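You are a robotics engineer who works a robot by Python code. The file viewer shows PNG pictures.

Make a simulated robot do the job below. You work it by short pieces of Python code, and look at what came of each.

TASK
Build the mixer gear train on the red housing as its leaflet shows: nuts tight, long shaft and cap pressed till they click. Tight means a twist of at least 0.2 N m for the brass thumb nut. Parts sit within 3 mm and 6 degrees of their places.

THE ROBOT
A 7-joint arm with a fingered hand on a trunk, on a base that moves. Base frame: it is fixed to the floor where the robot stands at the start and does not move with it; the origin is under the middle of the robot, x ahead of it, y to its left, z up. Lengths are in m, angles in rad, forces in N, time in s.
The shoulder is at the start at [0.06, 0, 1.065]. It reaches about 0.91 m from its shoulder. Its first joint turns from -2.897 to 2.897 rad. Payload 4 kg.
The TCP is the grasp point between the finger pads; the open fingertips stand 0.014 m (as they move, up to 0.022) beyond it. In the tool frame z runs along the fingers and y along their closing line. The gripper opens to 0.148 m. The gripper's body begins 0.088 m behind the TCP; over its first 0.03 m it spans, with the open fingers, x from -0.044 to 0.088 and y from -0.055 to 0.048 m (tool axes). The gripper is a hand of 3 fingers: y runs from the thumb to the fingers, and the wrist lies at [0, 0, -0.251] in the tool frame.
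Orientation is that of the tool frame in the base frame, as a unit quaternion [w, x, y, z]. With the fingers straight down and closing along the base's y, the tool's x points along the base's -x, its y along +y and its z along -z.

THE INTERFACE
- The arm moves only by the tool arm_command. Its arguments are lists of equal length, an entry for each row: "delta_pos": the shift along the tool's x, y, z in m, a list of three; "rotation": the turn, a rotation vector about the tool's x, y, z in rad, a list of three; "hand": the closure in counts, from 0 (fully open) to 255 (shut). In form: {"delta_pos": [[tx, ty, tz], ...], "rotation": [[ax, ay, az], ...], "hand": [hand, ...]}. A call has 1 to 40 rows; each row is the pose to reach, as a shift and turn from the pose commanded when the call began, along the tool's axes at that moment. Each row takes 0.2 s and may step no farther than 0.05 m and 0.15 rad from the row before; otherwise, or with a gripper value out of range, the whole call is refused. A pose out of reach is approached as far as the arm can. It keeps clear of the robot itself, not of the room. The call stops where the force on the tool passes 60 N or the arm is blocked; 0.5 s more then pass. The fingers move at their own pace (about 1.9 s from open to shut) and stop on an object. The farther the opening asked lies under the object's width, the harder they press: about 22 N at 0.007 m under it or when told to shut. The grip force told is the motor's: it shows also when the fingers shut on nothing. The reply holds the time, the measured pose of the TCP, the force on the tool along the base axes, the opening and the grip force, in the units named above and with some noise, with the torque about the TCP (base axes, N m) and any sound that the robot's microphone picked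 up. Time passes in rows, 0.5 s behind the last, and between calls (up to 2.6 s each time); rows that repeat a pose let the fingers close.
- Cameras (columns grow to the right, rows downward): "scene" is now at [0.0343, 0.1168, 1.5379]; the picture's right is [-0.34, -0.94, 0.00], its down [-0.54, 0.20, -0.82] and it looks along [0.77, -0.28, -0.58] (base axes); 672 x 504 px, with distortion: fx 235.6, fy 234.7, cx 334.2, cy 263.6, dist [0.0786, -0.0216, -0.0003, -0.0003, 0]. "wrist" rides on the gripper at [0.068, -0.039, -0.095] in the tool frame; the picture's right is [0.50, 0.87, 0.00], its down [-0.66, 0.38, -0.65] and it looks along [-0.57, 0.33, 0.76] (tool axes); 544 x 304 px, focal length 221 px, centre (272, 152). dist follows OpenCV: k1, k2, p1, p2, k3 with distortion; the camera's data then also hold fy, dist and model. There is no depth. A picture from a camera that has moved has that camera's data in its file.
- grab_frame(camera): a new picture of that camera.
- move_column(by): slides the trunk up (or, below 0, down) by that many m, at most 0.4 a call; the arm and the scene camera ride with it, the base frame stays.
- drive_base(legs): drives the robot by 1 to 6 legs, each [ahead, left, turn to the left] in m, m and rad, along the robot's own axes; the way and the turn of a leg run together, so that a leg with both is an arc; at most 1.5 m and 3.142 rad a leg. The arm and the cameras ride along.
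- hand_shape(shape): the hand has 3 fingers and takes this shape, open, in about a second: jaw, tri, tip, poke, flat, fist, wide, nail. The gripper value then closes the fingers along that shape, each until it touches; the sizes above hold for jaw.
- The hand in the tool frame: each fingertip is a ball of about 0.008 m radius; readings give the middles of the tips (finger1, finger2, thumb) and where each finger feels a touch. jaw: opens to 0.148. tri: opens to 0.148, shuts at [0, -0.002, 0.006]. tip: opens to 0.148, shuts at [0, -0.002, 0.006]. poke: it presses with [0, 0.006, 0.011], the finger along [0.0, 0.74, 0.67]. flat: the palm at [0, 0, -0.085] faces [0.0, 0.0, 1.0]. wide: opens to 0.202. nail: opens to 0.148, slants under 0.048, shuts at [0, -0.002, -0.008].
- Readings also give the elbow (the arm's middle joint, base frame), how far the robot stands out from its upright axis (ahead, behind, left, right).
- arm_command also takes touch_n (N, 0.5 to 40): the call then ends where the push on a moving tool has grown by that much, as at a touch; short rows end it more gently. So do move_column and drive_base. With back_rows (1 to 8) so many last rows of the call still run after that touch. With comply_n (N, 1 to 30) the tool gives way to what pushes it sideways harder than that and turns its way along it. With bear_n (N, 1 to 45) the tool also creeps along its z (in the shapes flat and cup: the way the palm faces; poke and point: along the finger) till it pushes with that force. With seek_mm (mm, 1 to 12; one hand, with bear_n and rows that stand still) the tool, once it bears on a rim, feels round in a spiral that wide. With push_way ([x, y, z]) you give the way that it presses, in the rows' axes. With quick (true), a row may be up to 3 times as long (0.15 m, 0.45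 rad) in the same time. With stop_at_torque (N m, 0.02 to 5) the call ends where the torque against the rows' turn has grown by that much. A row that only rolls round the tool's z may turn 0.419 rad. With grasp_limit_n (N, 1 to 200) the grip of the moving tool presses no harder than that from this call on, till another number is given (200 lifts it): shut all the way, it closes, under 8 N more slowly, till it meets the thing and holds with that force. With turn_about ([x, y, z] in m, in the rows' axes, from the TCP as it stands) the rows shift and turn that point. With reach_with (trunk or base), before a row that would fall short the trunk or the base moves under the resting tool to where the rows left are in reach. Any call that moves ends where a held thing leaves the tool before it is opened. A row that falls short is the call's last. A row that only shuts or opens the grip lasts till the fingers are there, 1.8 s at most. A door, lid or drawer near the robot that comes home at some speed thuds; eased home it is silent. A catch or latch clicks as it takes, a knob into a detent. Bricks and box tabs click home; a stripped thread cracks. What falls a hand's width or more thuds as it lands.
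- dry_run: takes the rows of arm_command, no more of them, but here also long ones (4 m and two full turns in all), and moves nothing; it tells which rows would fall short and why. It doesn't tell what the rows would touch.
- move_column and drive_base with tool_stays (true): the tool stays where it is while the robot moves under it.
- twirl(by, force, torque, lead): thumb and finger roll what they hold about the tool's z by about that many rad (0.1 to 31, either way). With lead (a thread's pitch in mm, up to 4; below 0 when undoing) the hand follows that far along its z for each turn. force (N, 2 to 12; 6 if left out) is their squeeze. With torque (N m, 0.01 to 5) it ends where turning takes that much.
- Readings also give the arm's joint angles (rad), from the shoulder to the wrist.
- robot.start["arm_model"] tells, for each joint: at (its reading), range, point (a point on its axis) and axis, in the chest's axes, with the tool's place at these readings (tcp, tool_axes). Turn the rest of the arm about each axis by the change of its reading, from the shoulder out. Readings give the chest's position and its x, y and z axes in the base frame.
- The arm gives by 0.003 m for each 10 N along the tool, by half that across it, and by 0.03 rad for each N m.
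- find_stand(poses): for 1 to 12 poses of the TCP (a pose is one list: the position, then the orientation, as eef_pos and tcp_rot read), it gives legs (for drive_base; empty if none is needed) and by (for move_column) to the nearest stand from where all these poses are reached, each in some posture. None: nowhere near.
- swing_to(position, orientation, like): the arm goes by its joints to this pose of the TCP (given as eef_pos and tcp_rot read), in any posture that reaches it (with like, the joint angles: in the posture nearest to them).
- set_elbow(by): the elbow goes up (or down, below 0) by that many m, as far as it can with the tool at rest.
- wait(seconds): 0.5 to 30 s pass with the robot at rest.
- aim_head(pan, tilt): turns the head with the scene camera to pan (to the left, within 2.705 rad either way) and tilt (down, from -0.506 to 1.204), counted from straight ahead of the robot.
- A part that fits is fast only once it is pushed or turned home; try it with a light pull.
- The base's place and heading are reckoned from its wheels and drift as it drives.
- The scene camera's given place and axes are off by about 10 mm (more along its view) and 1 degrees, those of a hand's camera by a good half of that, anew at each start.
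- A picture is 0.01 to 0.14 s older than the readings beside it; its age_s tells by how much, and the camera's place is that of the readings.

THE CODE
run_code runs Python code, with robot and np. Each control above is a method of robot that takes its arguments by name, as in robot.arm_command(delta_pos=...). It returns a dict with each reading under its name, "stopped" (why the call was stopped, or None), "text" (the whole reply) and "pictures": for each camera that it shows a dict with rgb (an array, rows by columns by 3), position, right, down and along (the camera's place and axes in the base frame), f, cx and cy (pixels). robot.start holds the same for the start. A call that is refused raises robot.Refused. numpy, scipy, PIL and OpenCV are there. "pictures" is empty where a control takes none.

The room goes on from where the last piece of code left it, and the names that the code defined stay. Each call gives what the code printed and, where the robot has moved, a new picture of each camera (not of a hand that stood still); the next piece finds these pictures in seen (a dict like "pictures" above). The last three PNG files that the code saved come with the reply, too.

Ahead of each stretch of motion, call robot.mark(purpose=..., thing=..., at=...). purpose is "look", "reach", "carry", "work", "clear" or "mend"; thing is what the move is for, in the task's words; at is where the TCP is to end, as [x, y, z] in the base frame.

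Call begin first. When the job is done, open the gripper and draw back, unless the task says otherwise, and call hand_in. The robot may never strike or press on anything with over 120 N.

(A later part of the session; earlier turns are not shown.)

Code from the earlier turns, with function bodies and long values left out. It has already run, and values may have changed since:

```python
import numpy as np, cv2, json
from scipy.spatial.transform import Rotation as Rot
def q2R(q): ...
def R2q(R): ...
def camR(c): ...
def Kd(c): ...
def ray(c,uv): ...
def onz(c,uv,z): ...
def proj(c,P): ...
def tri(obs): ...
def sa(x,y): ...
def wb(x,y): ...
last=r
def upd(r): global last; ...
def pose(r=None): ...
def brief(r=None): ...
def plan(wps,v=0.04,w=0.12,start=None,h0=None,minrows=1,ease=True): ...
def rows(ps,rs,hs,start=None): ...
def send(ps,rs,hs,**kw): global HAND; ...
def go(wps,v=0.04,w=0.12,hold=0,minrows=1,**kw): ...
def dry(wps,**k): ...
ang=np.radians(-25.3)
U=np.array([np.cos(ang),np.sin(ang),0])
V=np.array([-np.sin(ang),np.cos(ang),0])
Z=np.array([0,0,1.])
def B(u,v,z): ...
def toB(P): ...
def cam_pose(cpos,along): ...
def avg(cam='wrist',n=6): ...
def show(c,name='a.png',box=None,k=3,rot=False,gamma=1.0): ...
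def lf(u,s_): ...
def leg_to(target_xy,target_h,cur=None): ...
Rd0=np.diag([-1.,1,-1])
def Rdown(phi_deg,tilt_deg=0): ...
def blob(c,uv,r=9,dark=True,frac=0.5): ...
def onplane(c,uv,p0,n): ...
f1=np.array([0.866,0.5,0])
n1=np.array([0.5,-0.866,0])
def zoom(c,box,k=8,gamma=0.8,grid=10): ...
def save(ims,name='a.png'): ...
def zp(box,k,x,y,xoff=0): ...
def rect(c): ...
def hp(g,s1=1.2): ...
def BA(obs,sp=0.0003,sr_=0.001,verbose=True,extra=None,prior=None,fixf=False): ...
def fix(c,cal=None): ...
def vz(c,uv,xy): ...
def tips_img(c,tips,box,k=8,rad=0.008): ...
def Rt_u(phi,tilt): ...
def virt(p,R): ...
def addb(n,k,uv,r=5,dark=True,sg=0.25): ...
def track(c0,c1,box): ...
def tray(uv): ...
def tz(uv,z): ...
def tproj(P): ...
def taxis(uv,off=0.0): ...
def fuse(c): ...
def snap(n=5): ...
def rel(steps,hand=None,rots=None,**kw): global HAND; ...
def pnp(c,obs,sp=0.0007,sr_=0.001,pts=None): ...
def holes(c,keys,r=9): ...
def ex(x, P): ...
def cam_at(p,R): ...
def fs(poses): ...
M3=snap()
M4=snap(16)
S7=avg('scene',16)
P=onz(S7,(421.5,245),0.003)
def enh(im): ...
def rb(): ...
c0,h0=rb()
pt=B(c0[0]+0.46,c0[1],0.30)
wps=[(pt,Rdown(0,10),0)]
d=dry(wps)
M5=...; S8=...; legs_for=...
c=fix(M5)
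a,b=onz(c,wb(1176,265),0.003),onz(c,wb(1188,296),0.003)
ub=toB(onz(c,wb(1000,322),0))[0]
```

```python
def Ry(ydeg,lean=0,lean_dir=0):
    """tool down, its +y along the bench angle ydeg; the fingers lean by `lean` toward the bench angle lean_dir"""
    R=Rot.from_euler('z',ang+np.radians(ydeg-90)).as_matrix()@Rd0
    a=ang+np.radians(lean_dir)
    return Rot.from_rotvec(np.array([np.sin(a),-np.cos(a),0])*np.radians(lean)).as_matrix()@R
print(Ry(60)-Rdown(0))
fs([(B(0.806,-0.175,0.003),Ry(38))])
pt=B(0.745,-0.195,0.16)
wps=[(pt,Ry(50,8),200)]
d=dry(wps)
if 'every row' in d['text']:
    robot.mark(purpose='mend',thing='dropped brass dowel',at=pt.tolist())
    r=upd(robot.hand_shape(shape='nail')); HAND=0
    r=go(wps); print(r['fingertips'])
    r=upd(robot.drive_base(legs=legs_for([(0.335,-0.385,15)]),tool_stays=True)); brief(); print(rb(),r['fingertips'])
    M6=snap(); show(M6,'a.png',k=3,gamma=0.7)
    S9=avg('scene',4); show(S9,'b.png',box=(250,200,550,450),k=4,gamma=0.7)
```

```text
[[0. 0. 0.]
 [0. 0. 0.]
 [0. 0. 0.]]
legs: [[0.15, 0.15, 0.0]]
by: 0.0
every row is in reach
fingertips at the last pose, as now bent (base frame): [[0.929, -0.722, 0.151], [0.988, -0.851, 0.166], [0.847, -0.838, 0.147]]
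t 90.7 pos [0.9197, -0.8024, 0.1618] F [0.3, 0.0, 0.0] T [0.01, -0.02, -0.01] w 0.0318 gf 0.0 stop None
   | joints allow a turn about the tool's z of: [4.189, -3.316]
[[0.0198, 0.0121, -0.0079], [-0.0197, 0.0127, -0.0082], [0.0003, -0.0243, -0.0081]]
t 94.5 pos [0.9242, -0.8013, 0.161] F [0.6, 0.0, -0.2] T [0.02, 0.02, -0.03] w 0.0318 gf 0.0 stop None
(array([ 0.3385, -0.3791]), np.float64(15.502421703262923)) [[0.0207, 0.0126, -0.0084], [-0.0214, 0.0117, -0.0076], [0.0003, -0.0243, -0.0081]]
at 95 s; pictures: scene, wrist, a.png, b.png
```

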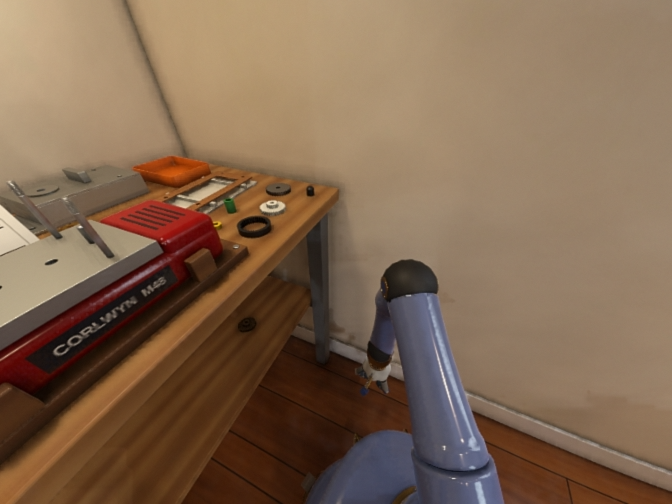

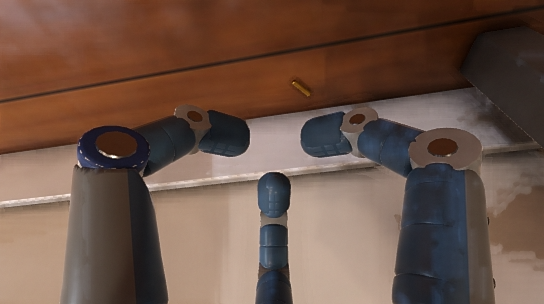

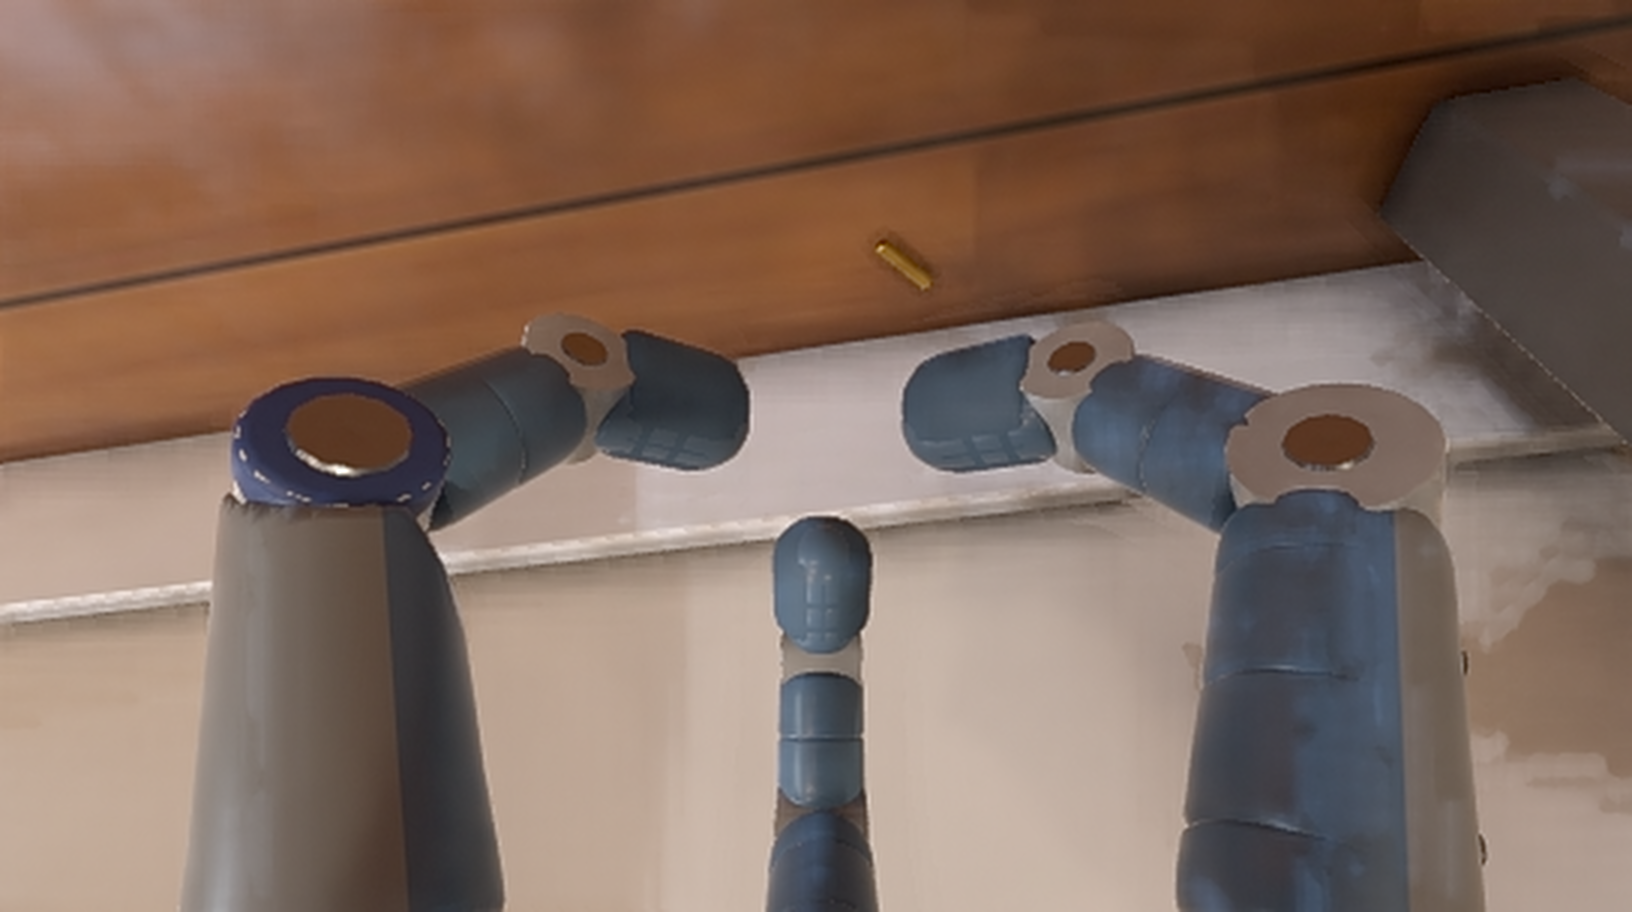

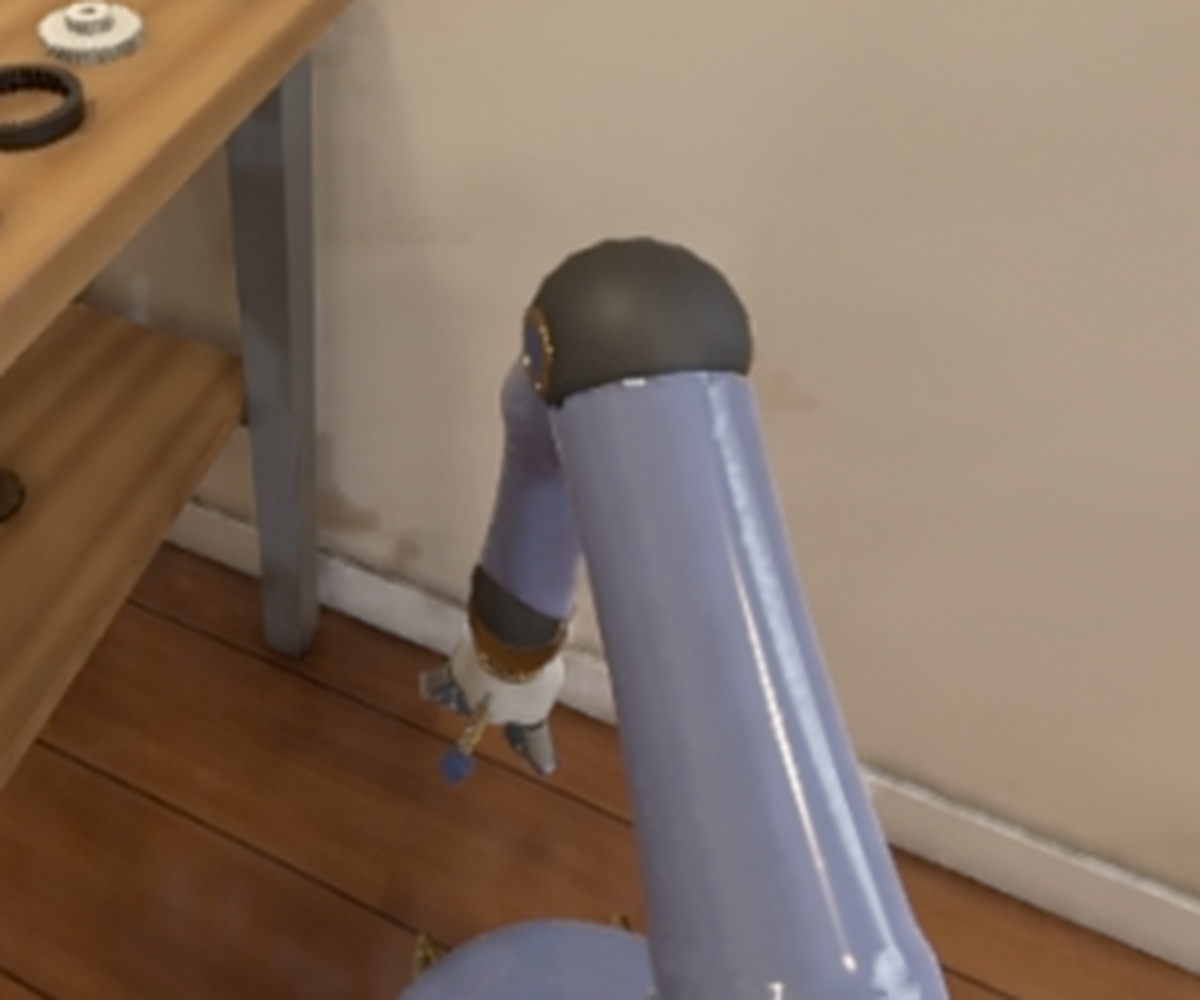

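```python
def f1pt(uv,off):
    o,v=tray(uv);t=(off-o@n1)/(v@n1);q=o+t*v;return np.round([q@f1,q[2]],4)
for n,k_,d_ in (('open',wb(1405,445),wb(1340,245)),('130',wb(1345,443),wb(1155,307)),('195',wb(1231,449),wb(1045,343)),('tip shut',(369.5,158),(315,128)),('nail200',wb(1327,441),wb(1072,357))):
    print(n,'knuckle',f1pt(k_,0.009),'distal joint',f1pt(d_,0.008))
c=fix(M6)
save([zoom(M6,(285,70,320,105),24,0.7,5),zoom(M6,(290,100,390,170),8,0.55,10)],'a.png')
print('skirting foot',[toB(onz(c,wb(*p),0)) for p in [(0,464),(800,347),(1100,306),(1420,261)]])
a,b=onz(c,wb(880,245),0.003),onz(c,wb(927,285),0.003)
print(toB(a),toB(b),np.linalg.norm(a-b),np.degrees(np.arctan2(*(toB(b)-toB(a))[1::-1])))
ub=toB(onz(c,wb(1100,306),0))[0]
zt=toB(onplane(c,wb(900,512),B(ub,0,0),U))[2];print(zt,toB(onz(c,wb(900,527),zt)))
```

```text
open knuckle [ 0.0656 -0.0492] distal joint [ 0.0776 -0.0162]
130 knuckle [ 0.062  -0.0467] distal joint [ 0.0565 -0.0129]
195 knuckle [ 0.0534 -0.0427] distal joint [ 0.0416 -0.0103]
tip shut knuckle [ 0.0415 -0.0405] distal joint [ 0.0258 -0.0103]
nail200 knuckle [ 0.0609 -0.0458] distal joint [ 0.044  -0.0161]
skirting foot [array([ 0.863 , -0.6639,  0.    ]), array([ 0.8558, -0.2153,  0.    ]), array([ 0.8552, -0.0777,  0.    ]), array([ 0.8539,  0.0553, -0.    ])]
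[ 0.8061 -0.1737  0.003 ] [ 0.8287 -0.1552  0.003 ] 0.029212800561274562 39.267676234548766
0.1014150650633788 [ 0.8649 -0.179   0.1014]
at 95 s; pictures: a.png
```

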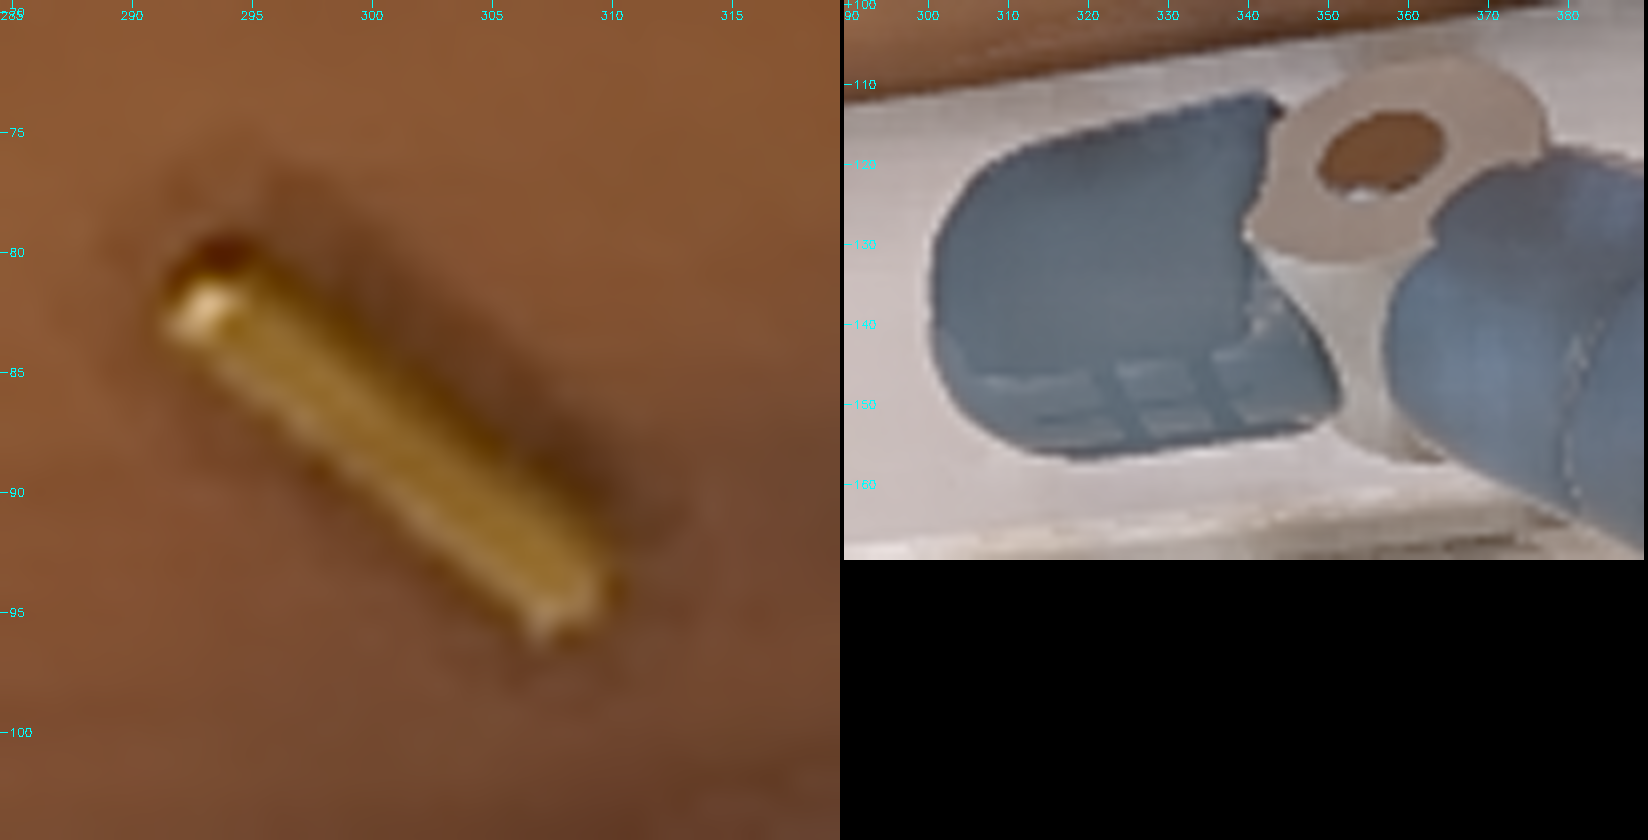

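```python
def dirb(a): return np.cos(np.radians(a))*U+np.sin(np.radians(a))*V
pc=(a+b)/2
Rr=Rdown(-5); f2=np.array([-0.0711,0.041,0.006])
tipxy=pc+0.017*dirb(-51)
pt=tipxy-Rr@f2; pt[2]=0.045; print(toB(pt),toB(tipxy))
wps=[(B(0.742,-0.18,0.11),Rr,60),(pt,Rr,0)]
d=dry(wps)
if 'every row' in d['text']:
    robot.mark(purpose='mend',thing='dropped brass dowel',at=pt.tolist())
    ps,rs,hs=plan(wps,v=0.025)
    r=send(ps,rs,hs); print(r['fingertips'])
    M7=snap(); show(M7,'a.png',k=3,gamma=0.7); save(zoom(M7,(235,140,325,240),9,0.6),'b.png')
```

```text
[ 0.7463 -0.1704  0.045 ] [ 0.8281 -0.1776  0.003 ]
every row is in reach
fingertips at the last pose, as now bent (base frame): [[0.932, -0.756, 0.052], [0.953, -0.792, 0.052], [0.911, -0.792, 0.052]]
t 96.8 pos [0.9331, -0.7809, 0.0442] F [-0.3, 0.1, 0.5] T [-0.01, 0.02, -0.01] w 0.1048 gf 0.0 stop None
   | joints allow a turn about the tool's z of: [4.538, -3.665]
[[0.0533, 0.0313, 0.0068], [-0.0523, 0.0307, 0.0061], [0.0002, -0.062, 0.0048]]
at 97 s; pictures: scene, wrist, a.png, b.png
```

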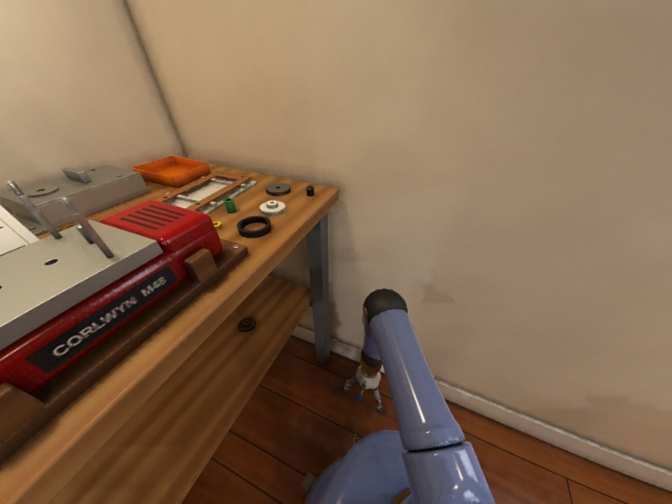

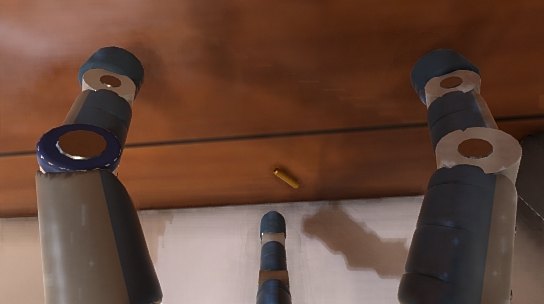

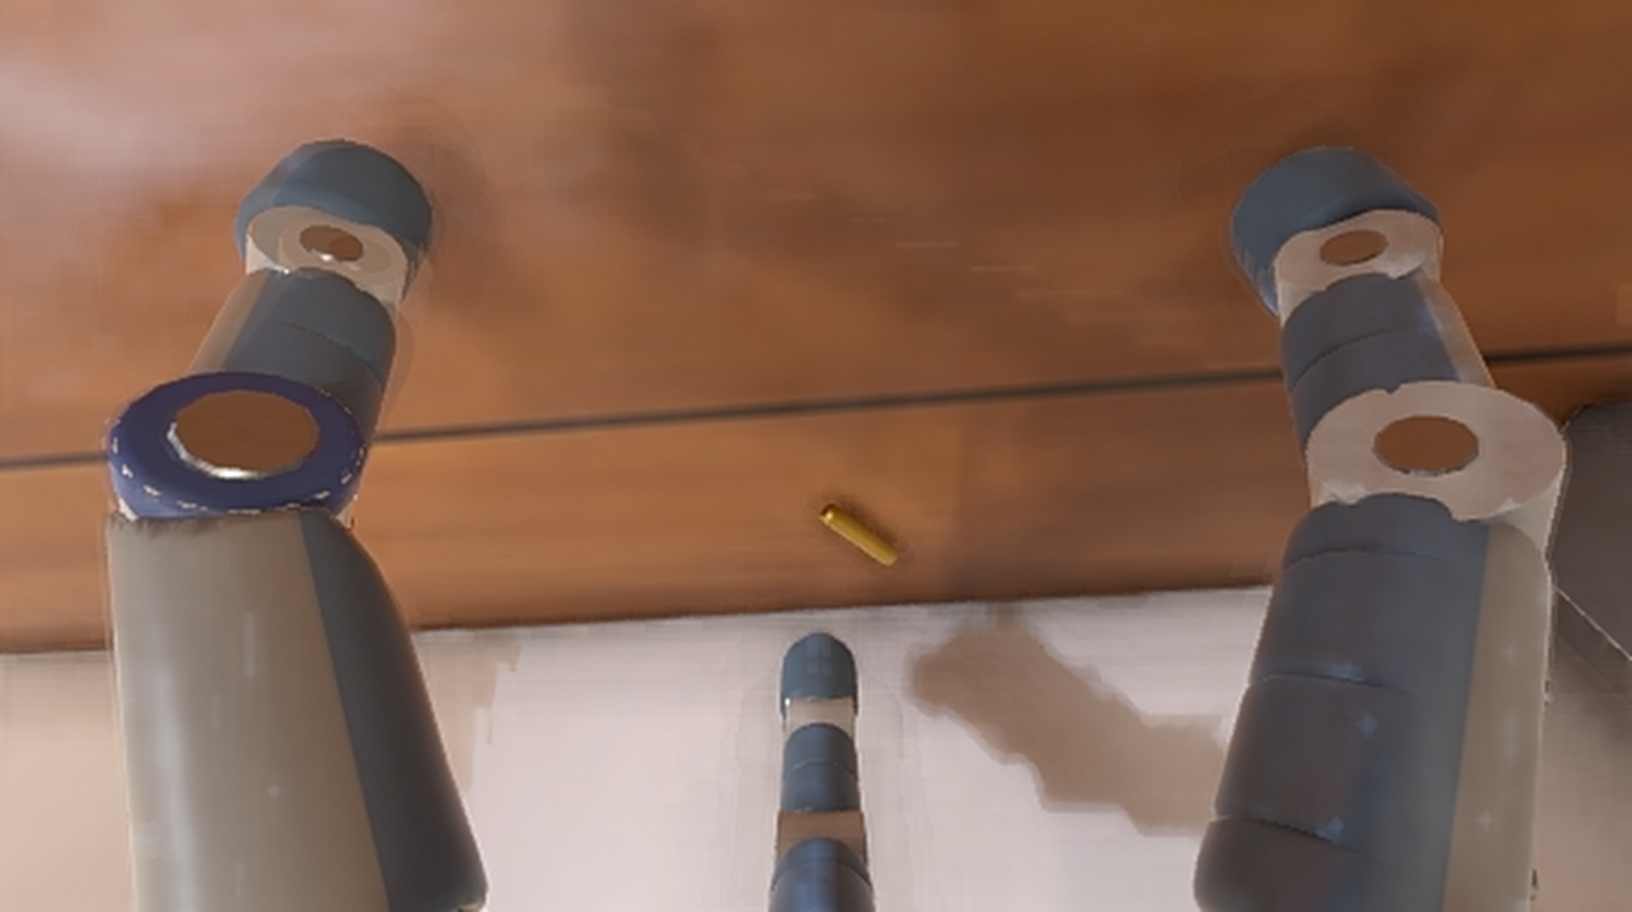

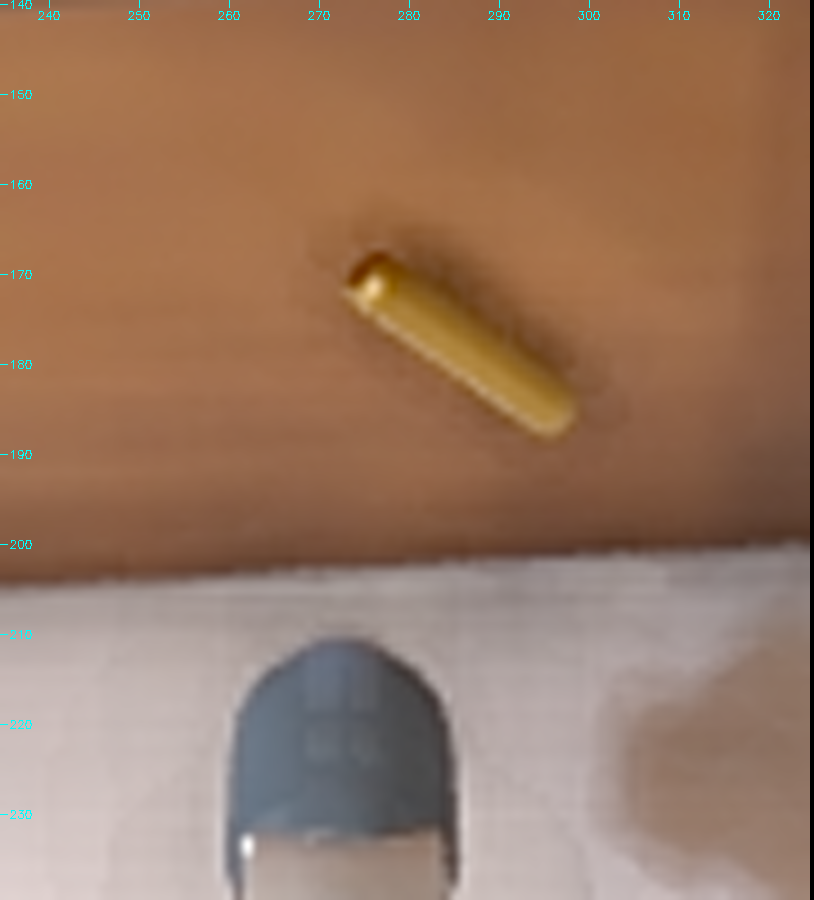

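```python
c=fix(M7);bb=(235,140)
a,b=onz(c,zp(bb,9,369,275),0.003),onz(c,zp(bb,9,562,420),0.003)
th=np.degrees(np.arctan2(*(toB(b)-toB(a))[1::-1]));print(toB(a),toB(b),np.linalg.norm(a-b),th)
pc=(a+b)/2
pt=pc+0.017*dirb(th-90)-Rr@f2; pt[2]=0.0165
robot.mark(purpose='mend',thing='dropped brass dowel',at=(pt+0.068*dirb(th+95)).tolist())
last['eef_pos']=M7['tp'].tolist()
r=go([(pt,Rr,0)],v=0.008,touch_n=3); print(r['fingertips'])
M8=snap(3); save(zoom(M8,(225,150,335,240),9,0.6),'b.png')
```

```text
[ 0.8064 -0.1731  0.003 ] [ 0.8297 -0.1542  0.003 ] 0.030038799475784167 39.0354738562479
t 99.0 pos [0.9328, -0.7789, 0.0169] F [0.3, -0.5, 0.1] T [0.01, -0.03, 0.03] w 0.1468 gf 0.0 stop None
   | joints allow a turn about the tool's z of: [4.538, -3.665]
[[0.0708, 0.0408, 0.0049], [-0.0709, 0.0411, 0.0049], [0.0002, -0.0817, 0.006]]
at 99 s; pictures: scene, wrist, b.png
```

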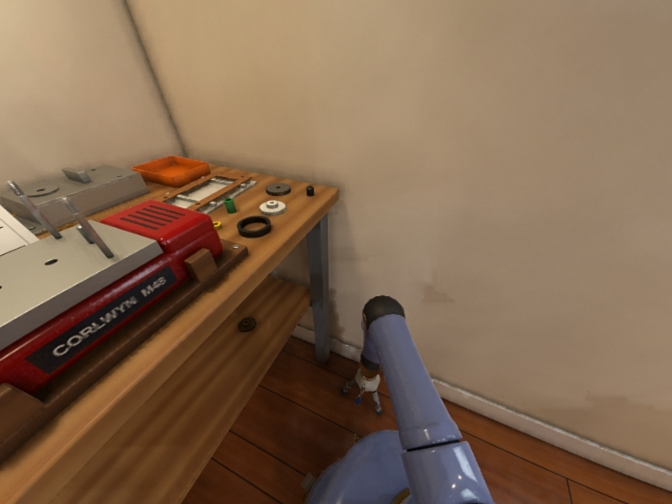

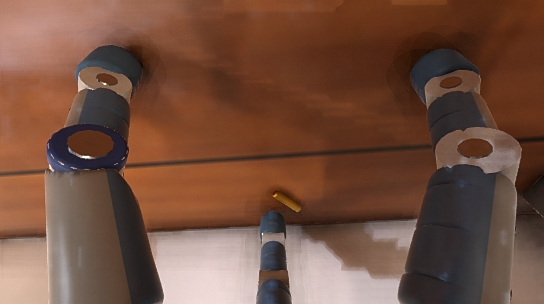

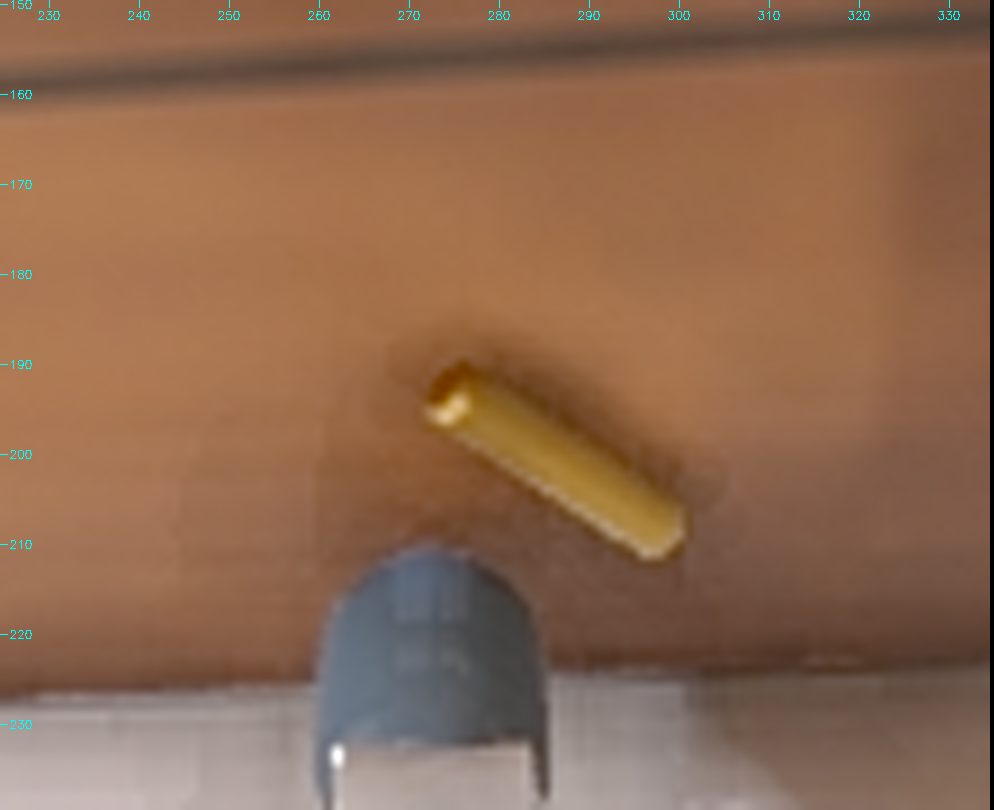

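```python
last['eef_pos']=M8['tp'].tolist()
p,R=pose(); p1=p.copy();p1[2]=0.0148
ps=[p1+d_*dirb(th+93) for d_ in np.arange(0.002,0.0401,0.0035)]
r=send(ps,[Rr]*len(ps),[0]*len(ps),touch_n=8); print(r['fingertips'])
M9=snap(3); save(zoom(M9,(225,150,335,240),9,0.6),'b.png')
```

```text
t 101.7 pos [0.9246, -0.743, 0.0161] F [0.7, 0.5, 3.3] T [-0.16, -0.25, 0.05] w 0.1471 gf 0.1 stop None
   | touch: [-, [-0.0759, 0.0439, 0.0115], -]
   | joints allow a turn about the tool's z of: [4.538, -3.84]
[[0.0708, 0.0408, 0.0049], [-0.0707, 0.0421, 0.006], [0.0002, -0.0817, 0.006]]
at 102 s; pictures: scene, wrist, b.png
```

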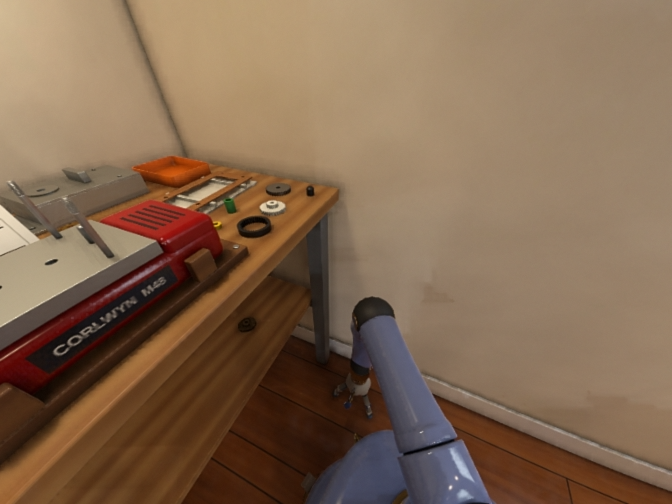

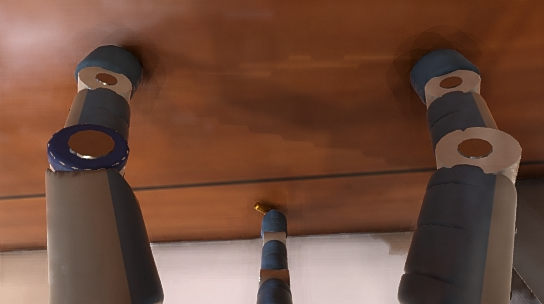

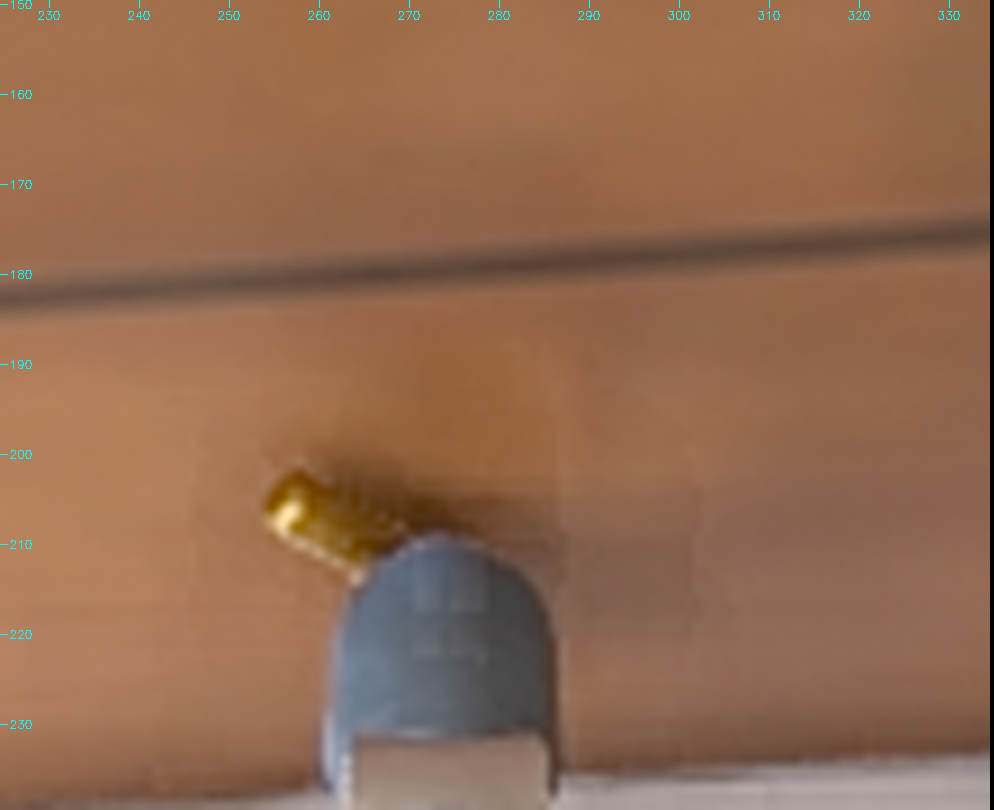

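```python
last['eef_pos']=M9['tp'].tolist()
p,R=pose()
robot.mark(purpose='mend',thing='dropped brass dowel',at=(p+[0,0,0.014]-0.022*dirb(th+93)).tolist())
ps=[p+[0,0,0.001],p+[0,0,0.003],p+[0,0,0.008],p+[0,0,0.014]-0.006*dirb(th+93),p+[0,0,0.014]-0.022*dirb(th+93)]
r=send(ps,[Rr]*len(ps),[0]*len(ps)); print(r['fingertips'])
M10=snap(3); save(zoom(M10,(225,150,335,240),9,0.6),'b.png')
```

```text
t 103.1 pos [0.9297, -0.7665, 0.0291] F [-0.6, -0.5, 0.7] T [0.0, -0.02, 0.01] w 0.1471 gf 0.1 stop None
   | joints allow a turn about the tool's z of: [4.538, -3.665]
[[0.0708, 0.0408, 0.0049], [-0.0704, 0.0418, 0.0052], [0.0002, -0.0817, 0.006]]
at 103 s; pictures: scene, wrist, b.png
```

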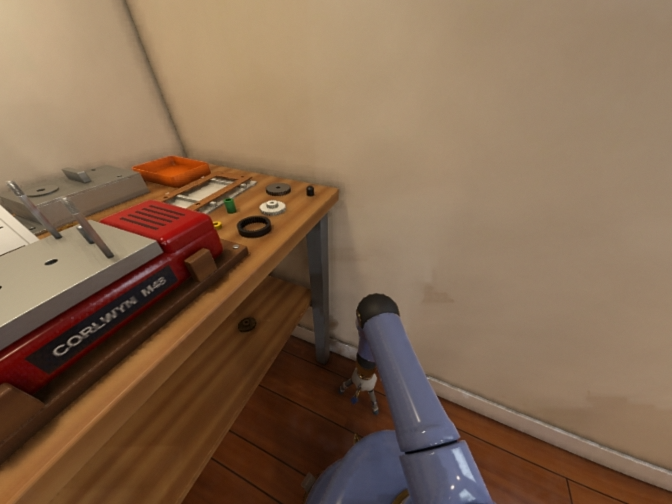

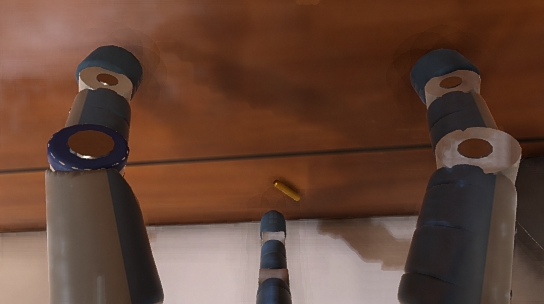

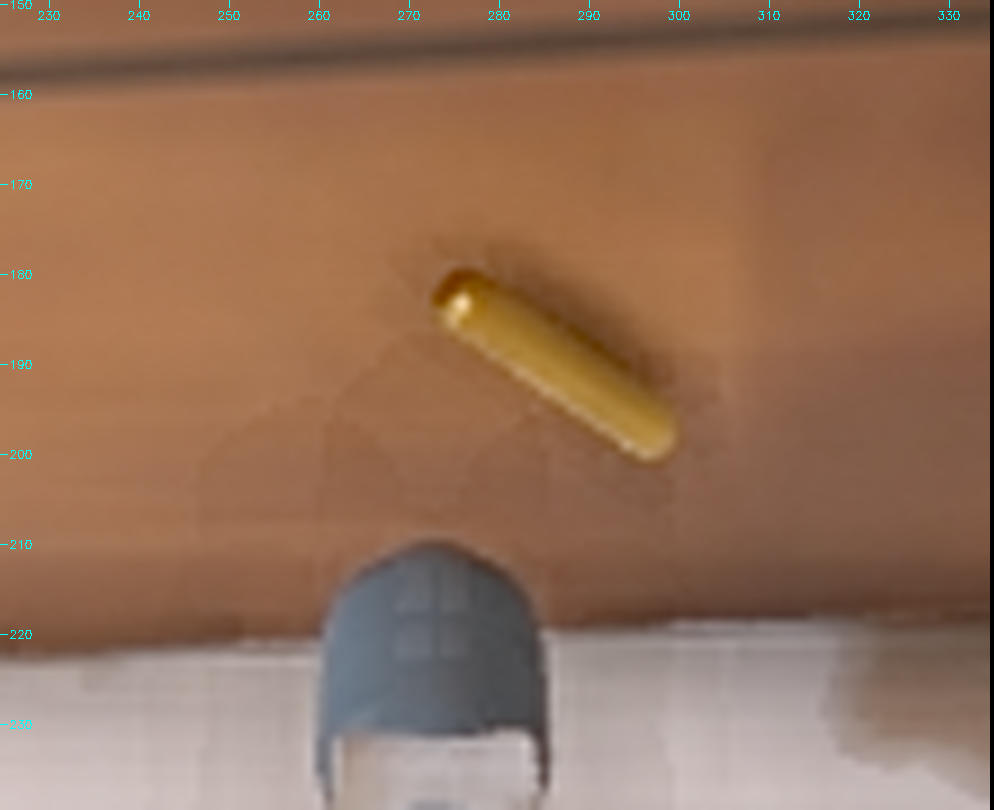

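```python
def pin_from(c,pa,pb,z=0.003):
    cf=fix(c);a,b=onz(cf,pa,z),onz(cf,pb,z);th=np.degrees(np.arctan2(*(toB(b)-toB(a))[1::-1]))
    print('pin',toB(a),toB(b),round(np.linalg.norm(a-b),4),round(th,1));return a,b,th
bb=(225,150)
a,b,th=pin_from(M10,zp(bb,9,453,290),zp(bb,9,664,447))
pc=(a+b)/2
last['eef_pos']=M10['tp'].tolist()
Rr=Rdown(-5,-2)
pt=pc+0.016*dirb(th-90)-Rr@f2; p,R=pose()
robot.mark(purpose='mend',thing='dropped brass dowel',at=[float(x) for x in np.r_[(pt+0.04*dirb(th+90))[:2],0.016]])
ps=[np.r_[pt[:2],z] for z in (0.024,0.020,0.0185,0.017,0.016,0.015,0.014,0.013)]
r=send(ps,[Rr]*len(ps),[0]*len(ps),touch_n=2.0)
r=rel([pose()[1].T@(d_*dirb(th+90)) for d_ in np.arange(0.002,0.0345,0.0032)],0,touch_n=10); print(r['fingertips'])
M11=snap(3); save(zoom(M11,(225,150,335,240),9,0.6),'b.png')
```

```text
pin [ 0.7968 -0.1624  0.003 ] [ 0.8213 -0.143   0.003 ] 0.0313 38.4
t 105.3 pos [0.9303, -0.7657, 0.014] F [-0.7, 0.7, 2.3] T [-0.06, -0.1, 0.04] w 0.147 gf 0.0 stop stopped in row 8: the force on the tool changed by as much as was asked; the commanded pose now lies on the row's line, as far along as the tool got
   | touch: [-, [-0.0709, 0.0413, 0.0127], -]
   | joints allow a turn about the tool's z of: [4.538, -3.665]
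   | stopped in row 8: the force on the tool changed by as much as was asked; the commanded pose now lies on the row's line, as far along as the tool got
t 108.6 pos [0.9213, -0.7331, 0.0151] F [0.4, -0.3, 2.1] T [-0.06, -0.15, 0.0] w 0.1471 gf 0.0 stop None
   | touch: [-, [-0.0714, 0.0406, 0.0118], -]
   | joints allow a turn about the tool's z of: [4.538, -3.665]
[[0.0708, 0.0408, 0.0049], [-0.0704, 0.0418, 0.0052], [0.0002, -0.0817, 0.006]]
at 109 s; pictures: scene, wrist, b.png
```

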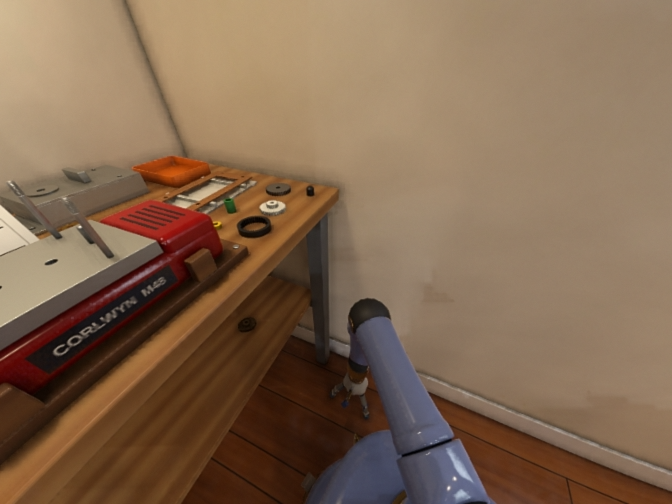

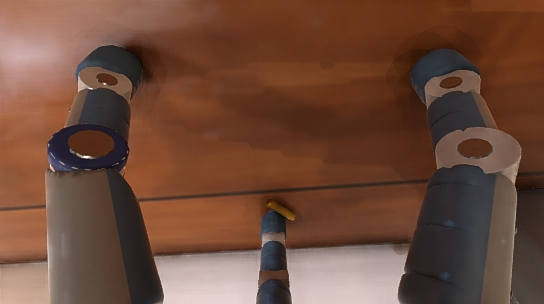

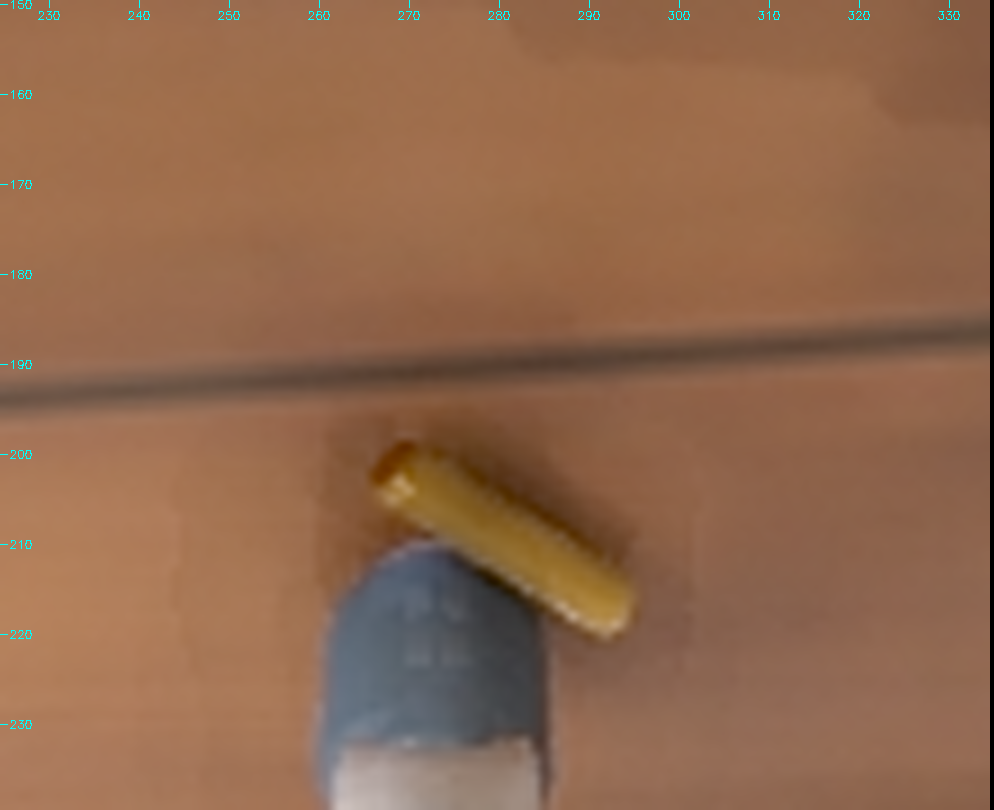

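```python
a,b,th=pin_from(M11,zp(bb,9,392,460),zp(bb,9,620,622))
Rn=pose()[1]
st=[Rn.T@(d_*dirb(th+90)) for d_ in np.arange(0.003,0.0185,0.003)]
st+=[st[-1]+Rn.T@(-0.004*dirb(th+90)+0.004*Z),st[-1]+Rn.T@(-0.004*dirb(th+90)+0.02*Z)]
r=rel(st,0,touch_n=10)
a2=a+0.018*dirb(th+90)
pt=a2.copy();pt[2]=0.035
robot.mark(purpose='mend',thing='dropped brass dowel',at=pt.tolist())
p,R=pose()
ps,rs,hs=plan([(np.r_[(p[:2]*2+pt[:2])/3,0.05],Ry(50),110),(pt+[0,0,0.008],Ry(th),200),(pt,Ry(th),220)],v=0.02)
ps+=[ps[-1]]*2;rs+=[rs[-1]]*2;hs+=[hs[-1]]*2
r=send(ps,rs,hs); print(r['fingertips'])
M12=snap(); save(tips_img(M12,last['fingertips'],(200,70,350,200)),'b.png')
```

```text
pin [ 0.7786 -0.1416  0.003 ] [ 0.8047 -0.1222  0.003 ] 0.0325 36.7
t 111.1 pos [0.9183, -0.7184, 0.0345] F [-0.5, 0.5, -0.5] T [0.0, -0.01, 0.01] w 0.1475 gf 0.0 stop None
   | joints allow a turn about the tool's z of: [4.363, -3.84]
t 113.7 pos [0.9707, -0.7513, 0.0344] F [-0.1, -0.7, -1.1] T [-0.01, 0.02, 0.01] w 0.0257 gf 0.0 stop None
   | mean force: [0.18, -0.04, 0.02]
   | joints allow a turn about the tool's z of: [4.014, -3.84]
[[0.0167, 0.0092, -0.0085], [-0.0175, 0.0087, -0.0082], [0.0001, -0.024, -0.0079]]
at 114 s; pictures: scene, wrist, b.png
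```

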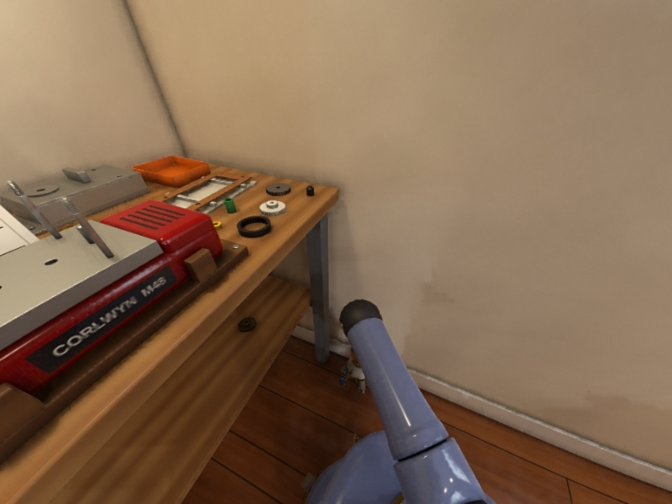

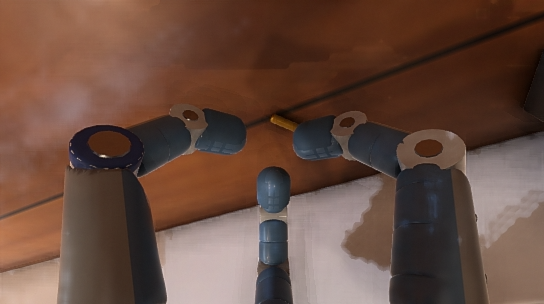

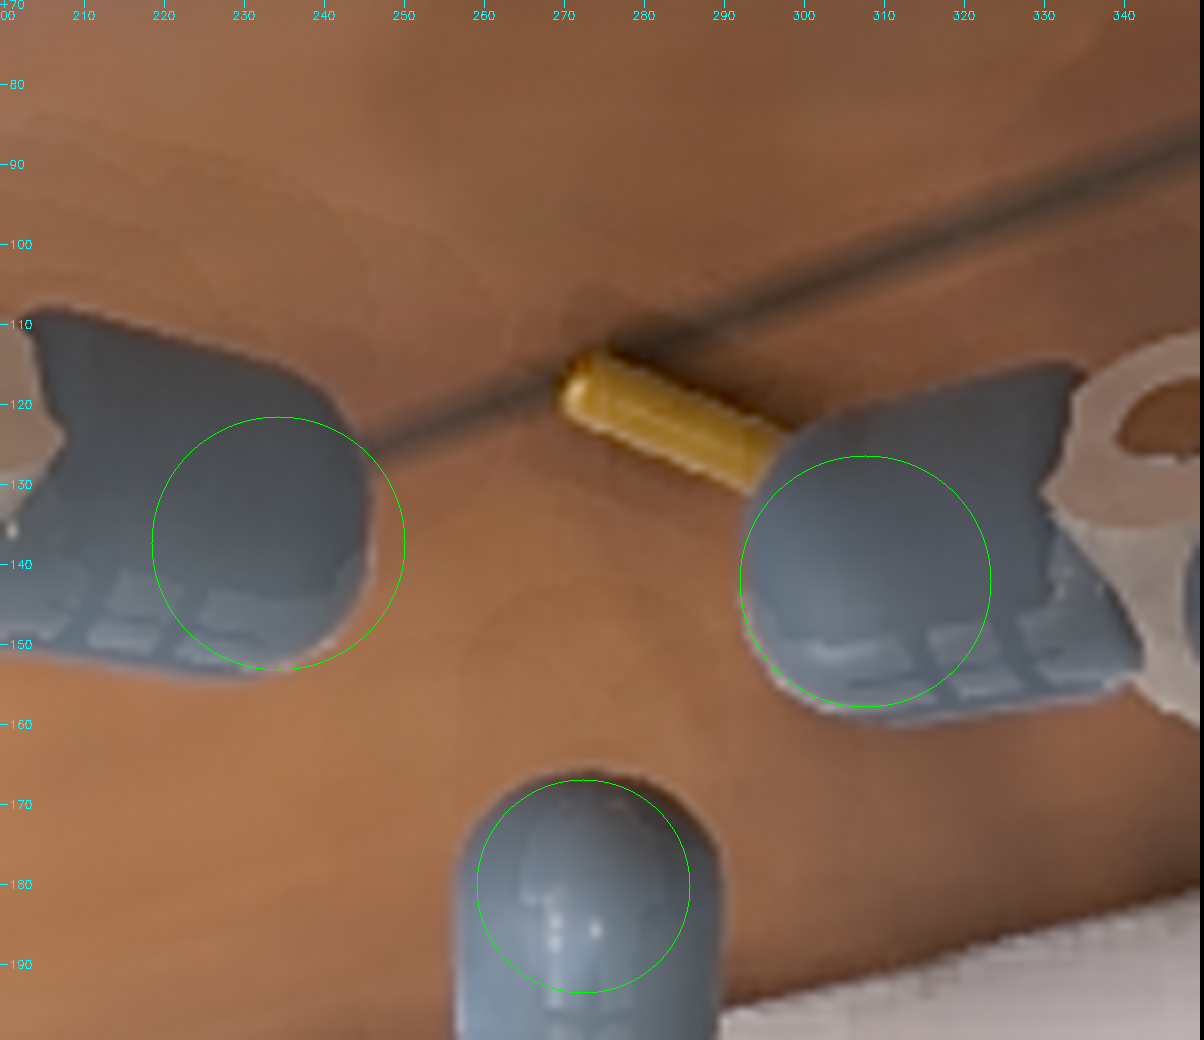

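```python
bb=(200,70)
a,b,th=pin_from(M12,zp(bb,8,577,378),zp(bb,8,770,463))
last['eef_pos']=M12['tp'].tolist()
Rg=Ry(th); pt=a+0.002*dirb(th); pt[2]=0.007
print(toB(pt),toB(M12['tp']))
robot.mark(purpose='mend',thing='dropped brass dowel',at=np.r_[pt[:2],0.002].tolist())
r=go([(pt,Rg,220)],v=0.008)
r=rel([[0,0,0]]*6,220,bear_n=3); print(r['fingertips'])
M13=snap(3); save(tips_img(M13,last['fingertips'],(200,90,350,210)),'b.png')
```

```text
pin [ 0.7677 -0.1286  0.003 ] [ 0.7822 -0.1164  0.003 ] 0.019 40.2
[ 0.7692 -0.1273  0.007 ] [ 0.7681 -0.1267  0.0346]
t 115.2 pos [0.9711, -0.7528, 0.0072] F [-0.2, -0.4, -1.0] T [0.0, 0.02, -0.01] w 0.0201 gf 0.2 stop None
   | joints allow a turn about the tool's z of: [4.014, -3.84]
t 116.6 pos [0.9729, -0.7528, 0.0021] F [0.1, -0.7, 0.3] T [0.0, 0.02, 0.02] w 0.0201 gf 0.1 stop None
   | mean force: [-0.05, -0.16, 0.03]
   | joints allow a turn about the tool's z of: [4.014, -3.84]
[[0.0147, 0.008, -0.0082], [-0.0152, 0.0089, -0.0075], [0.0002, -0.0177, -0.0083]]
at 117 s; pictures: scene, wrist, b.png
```

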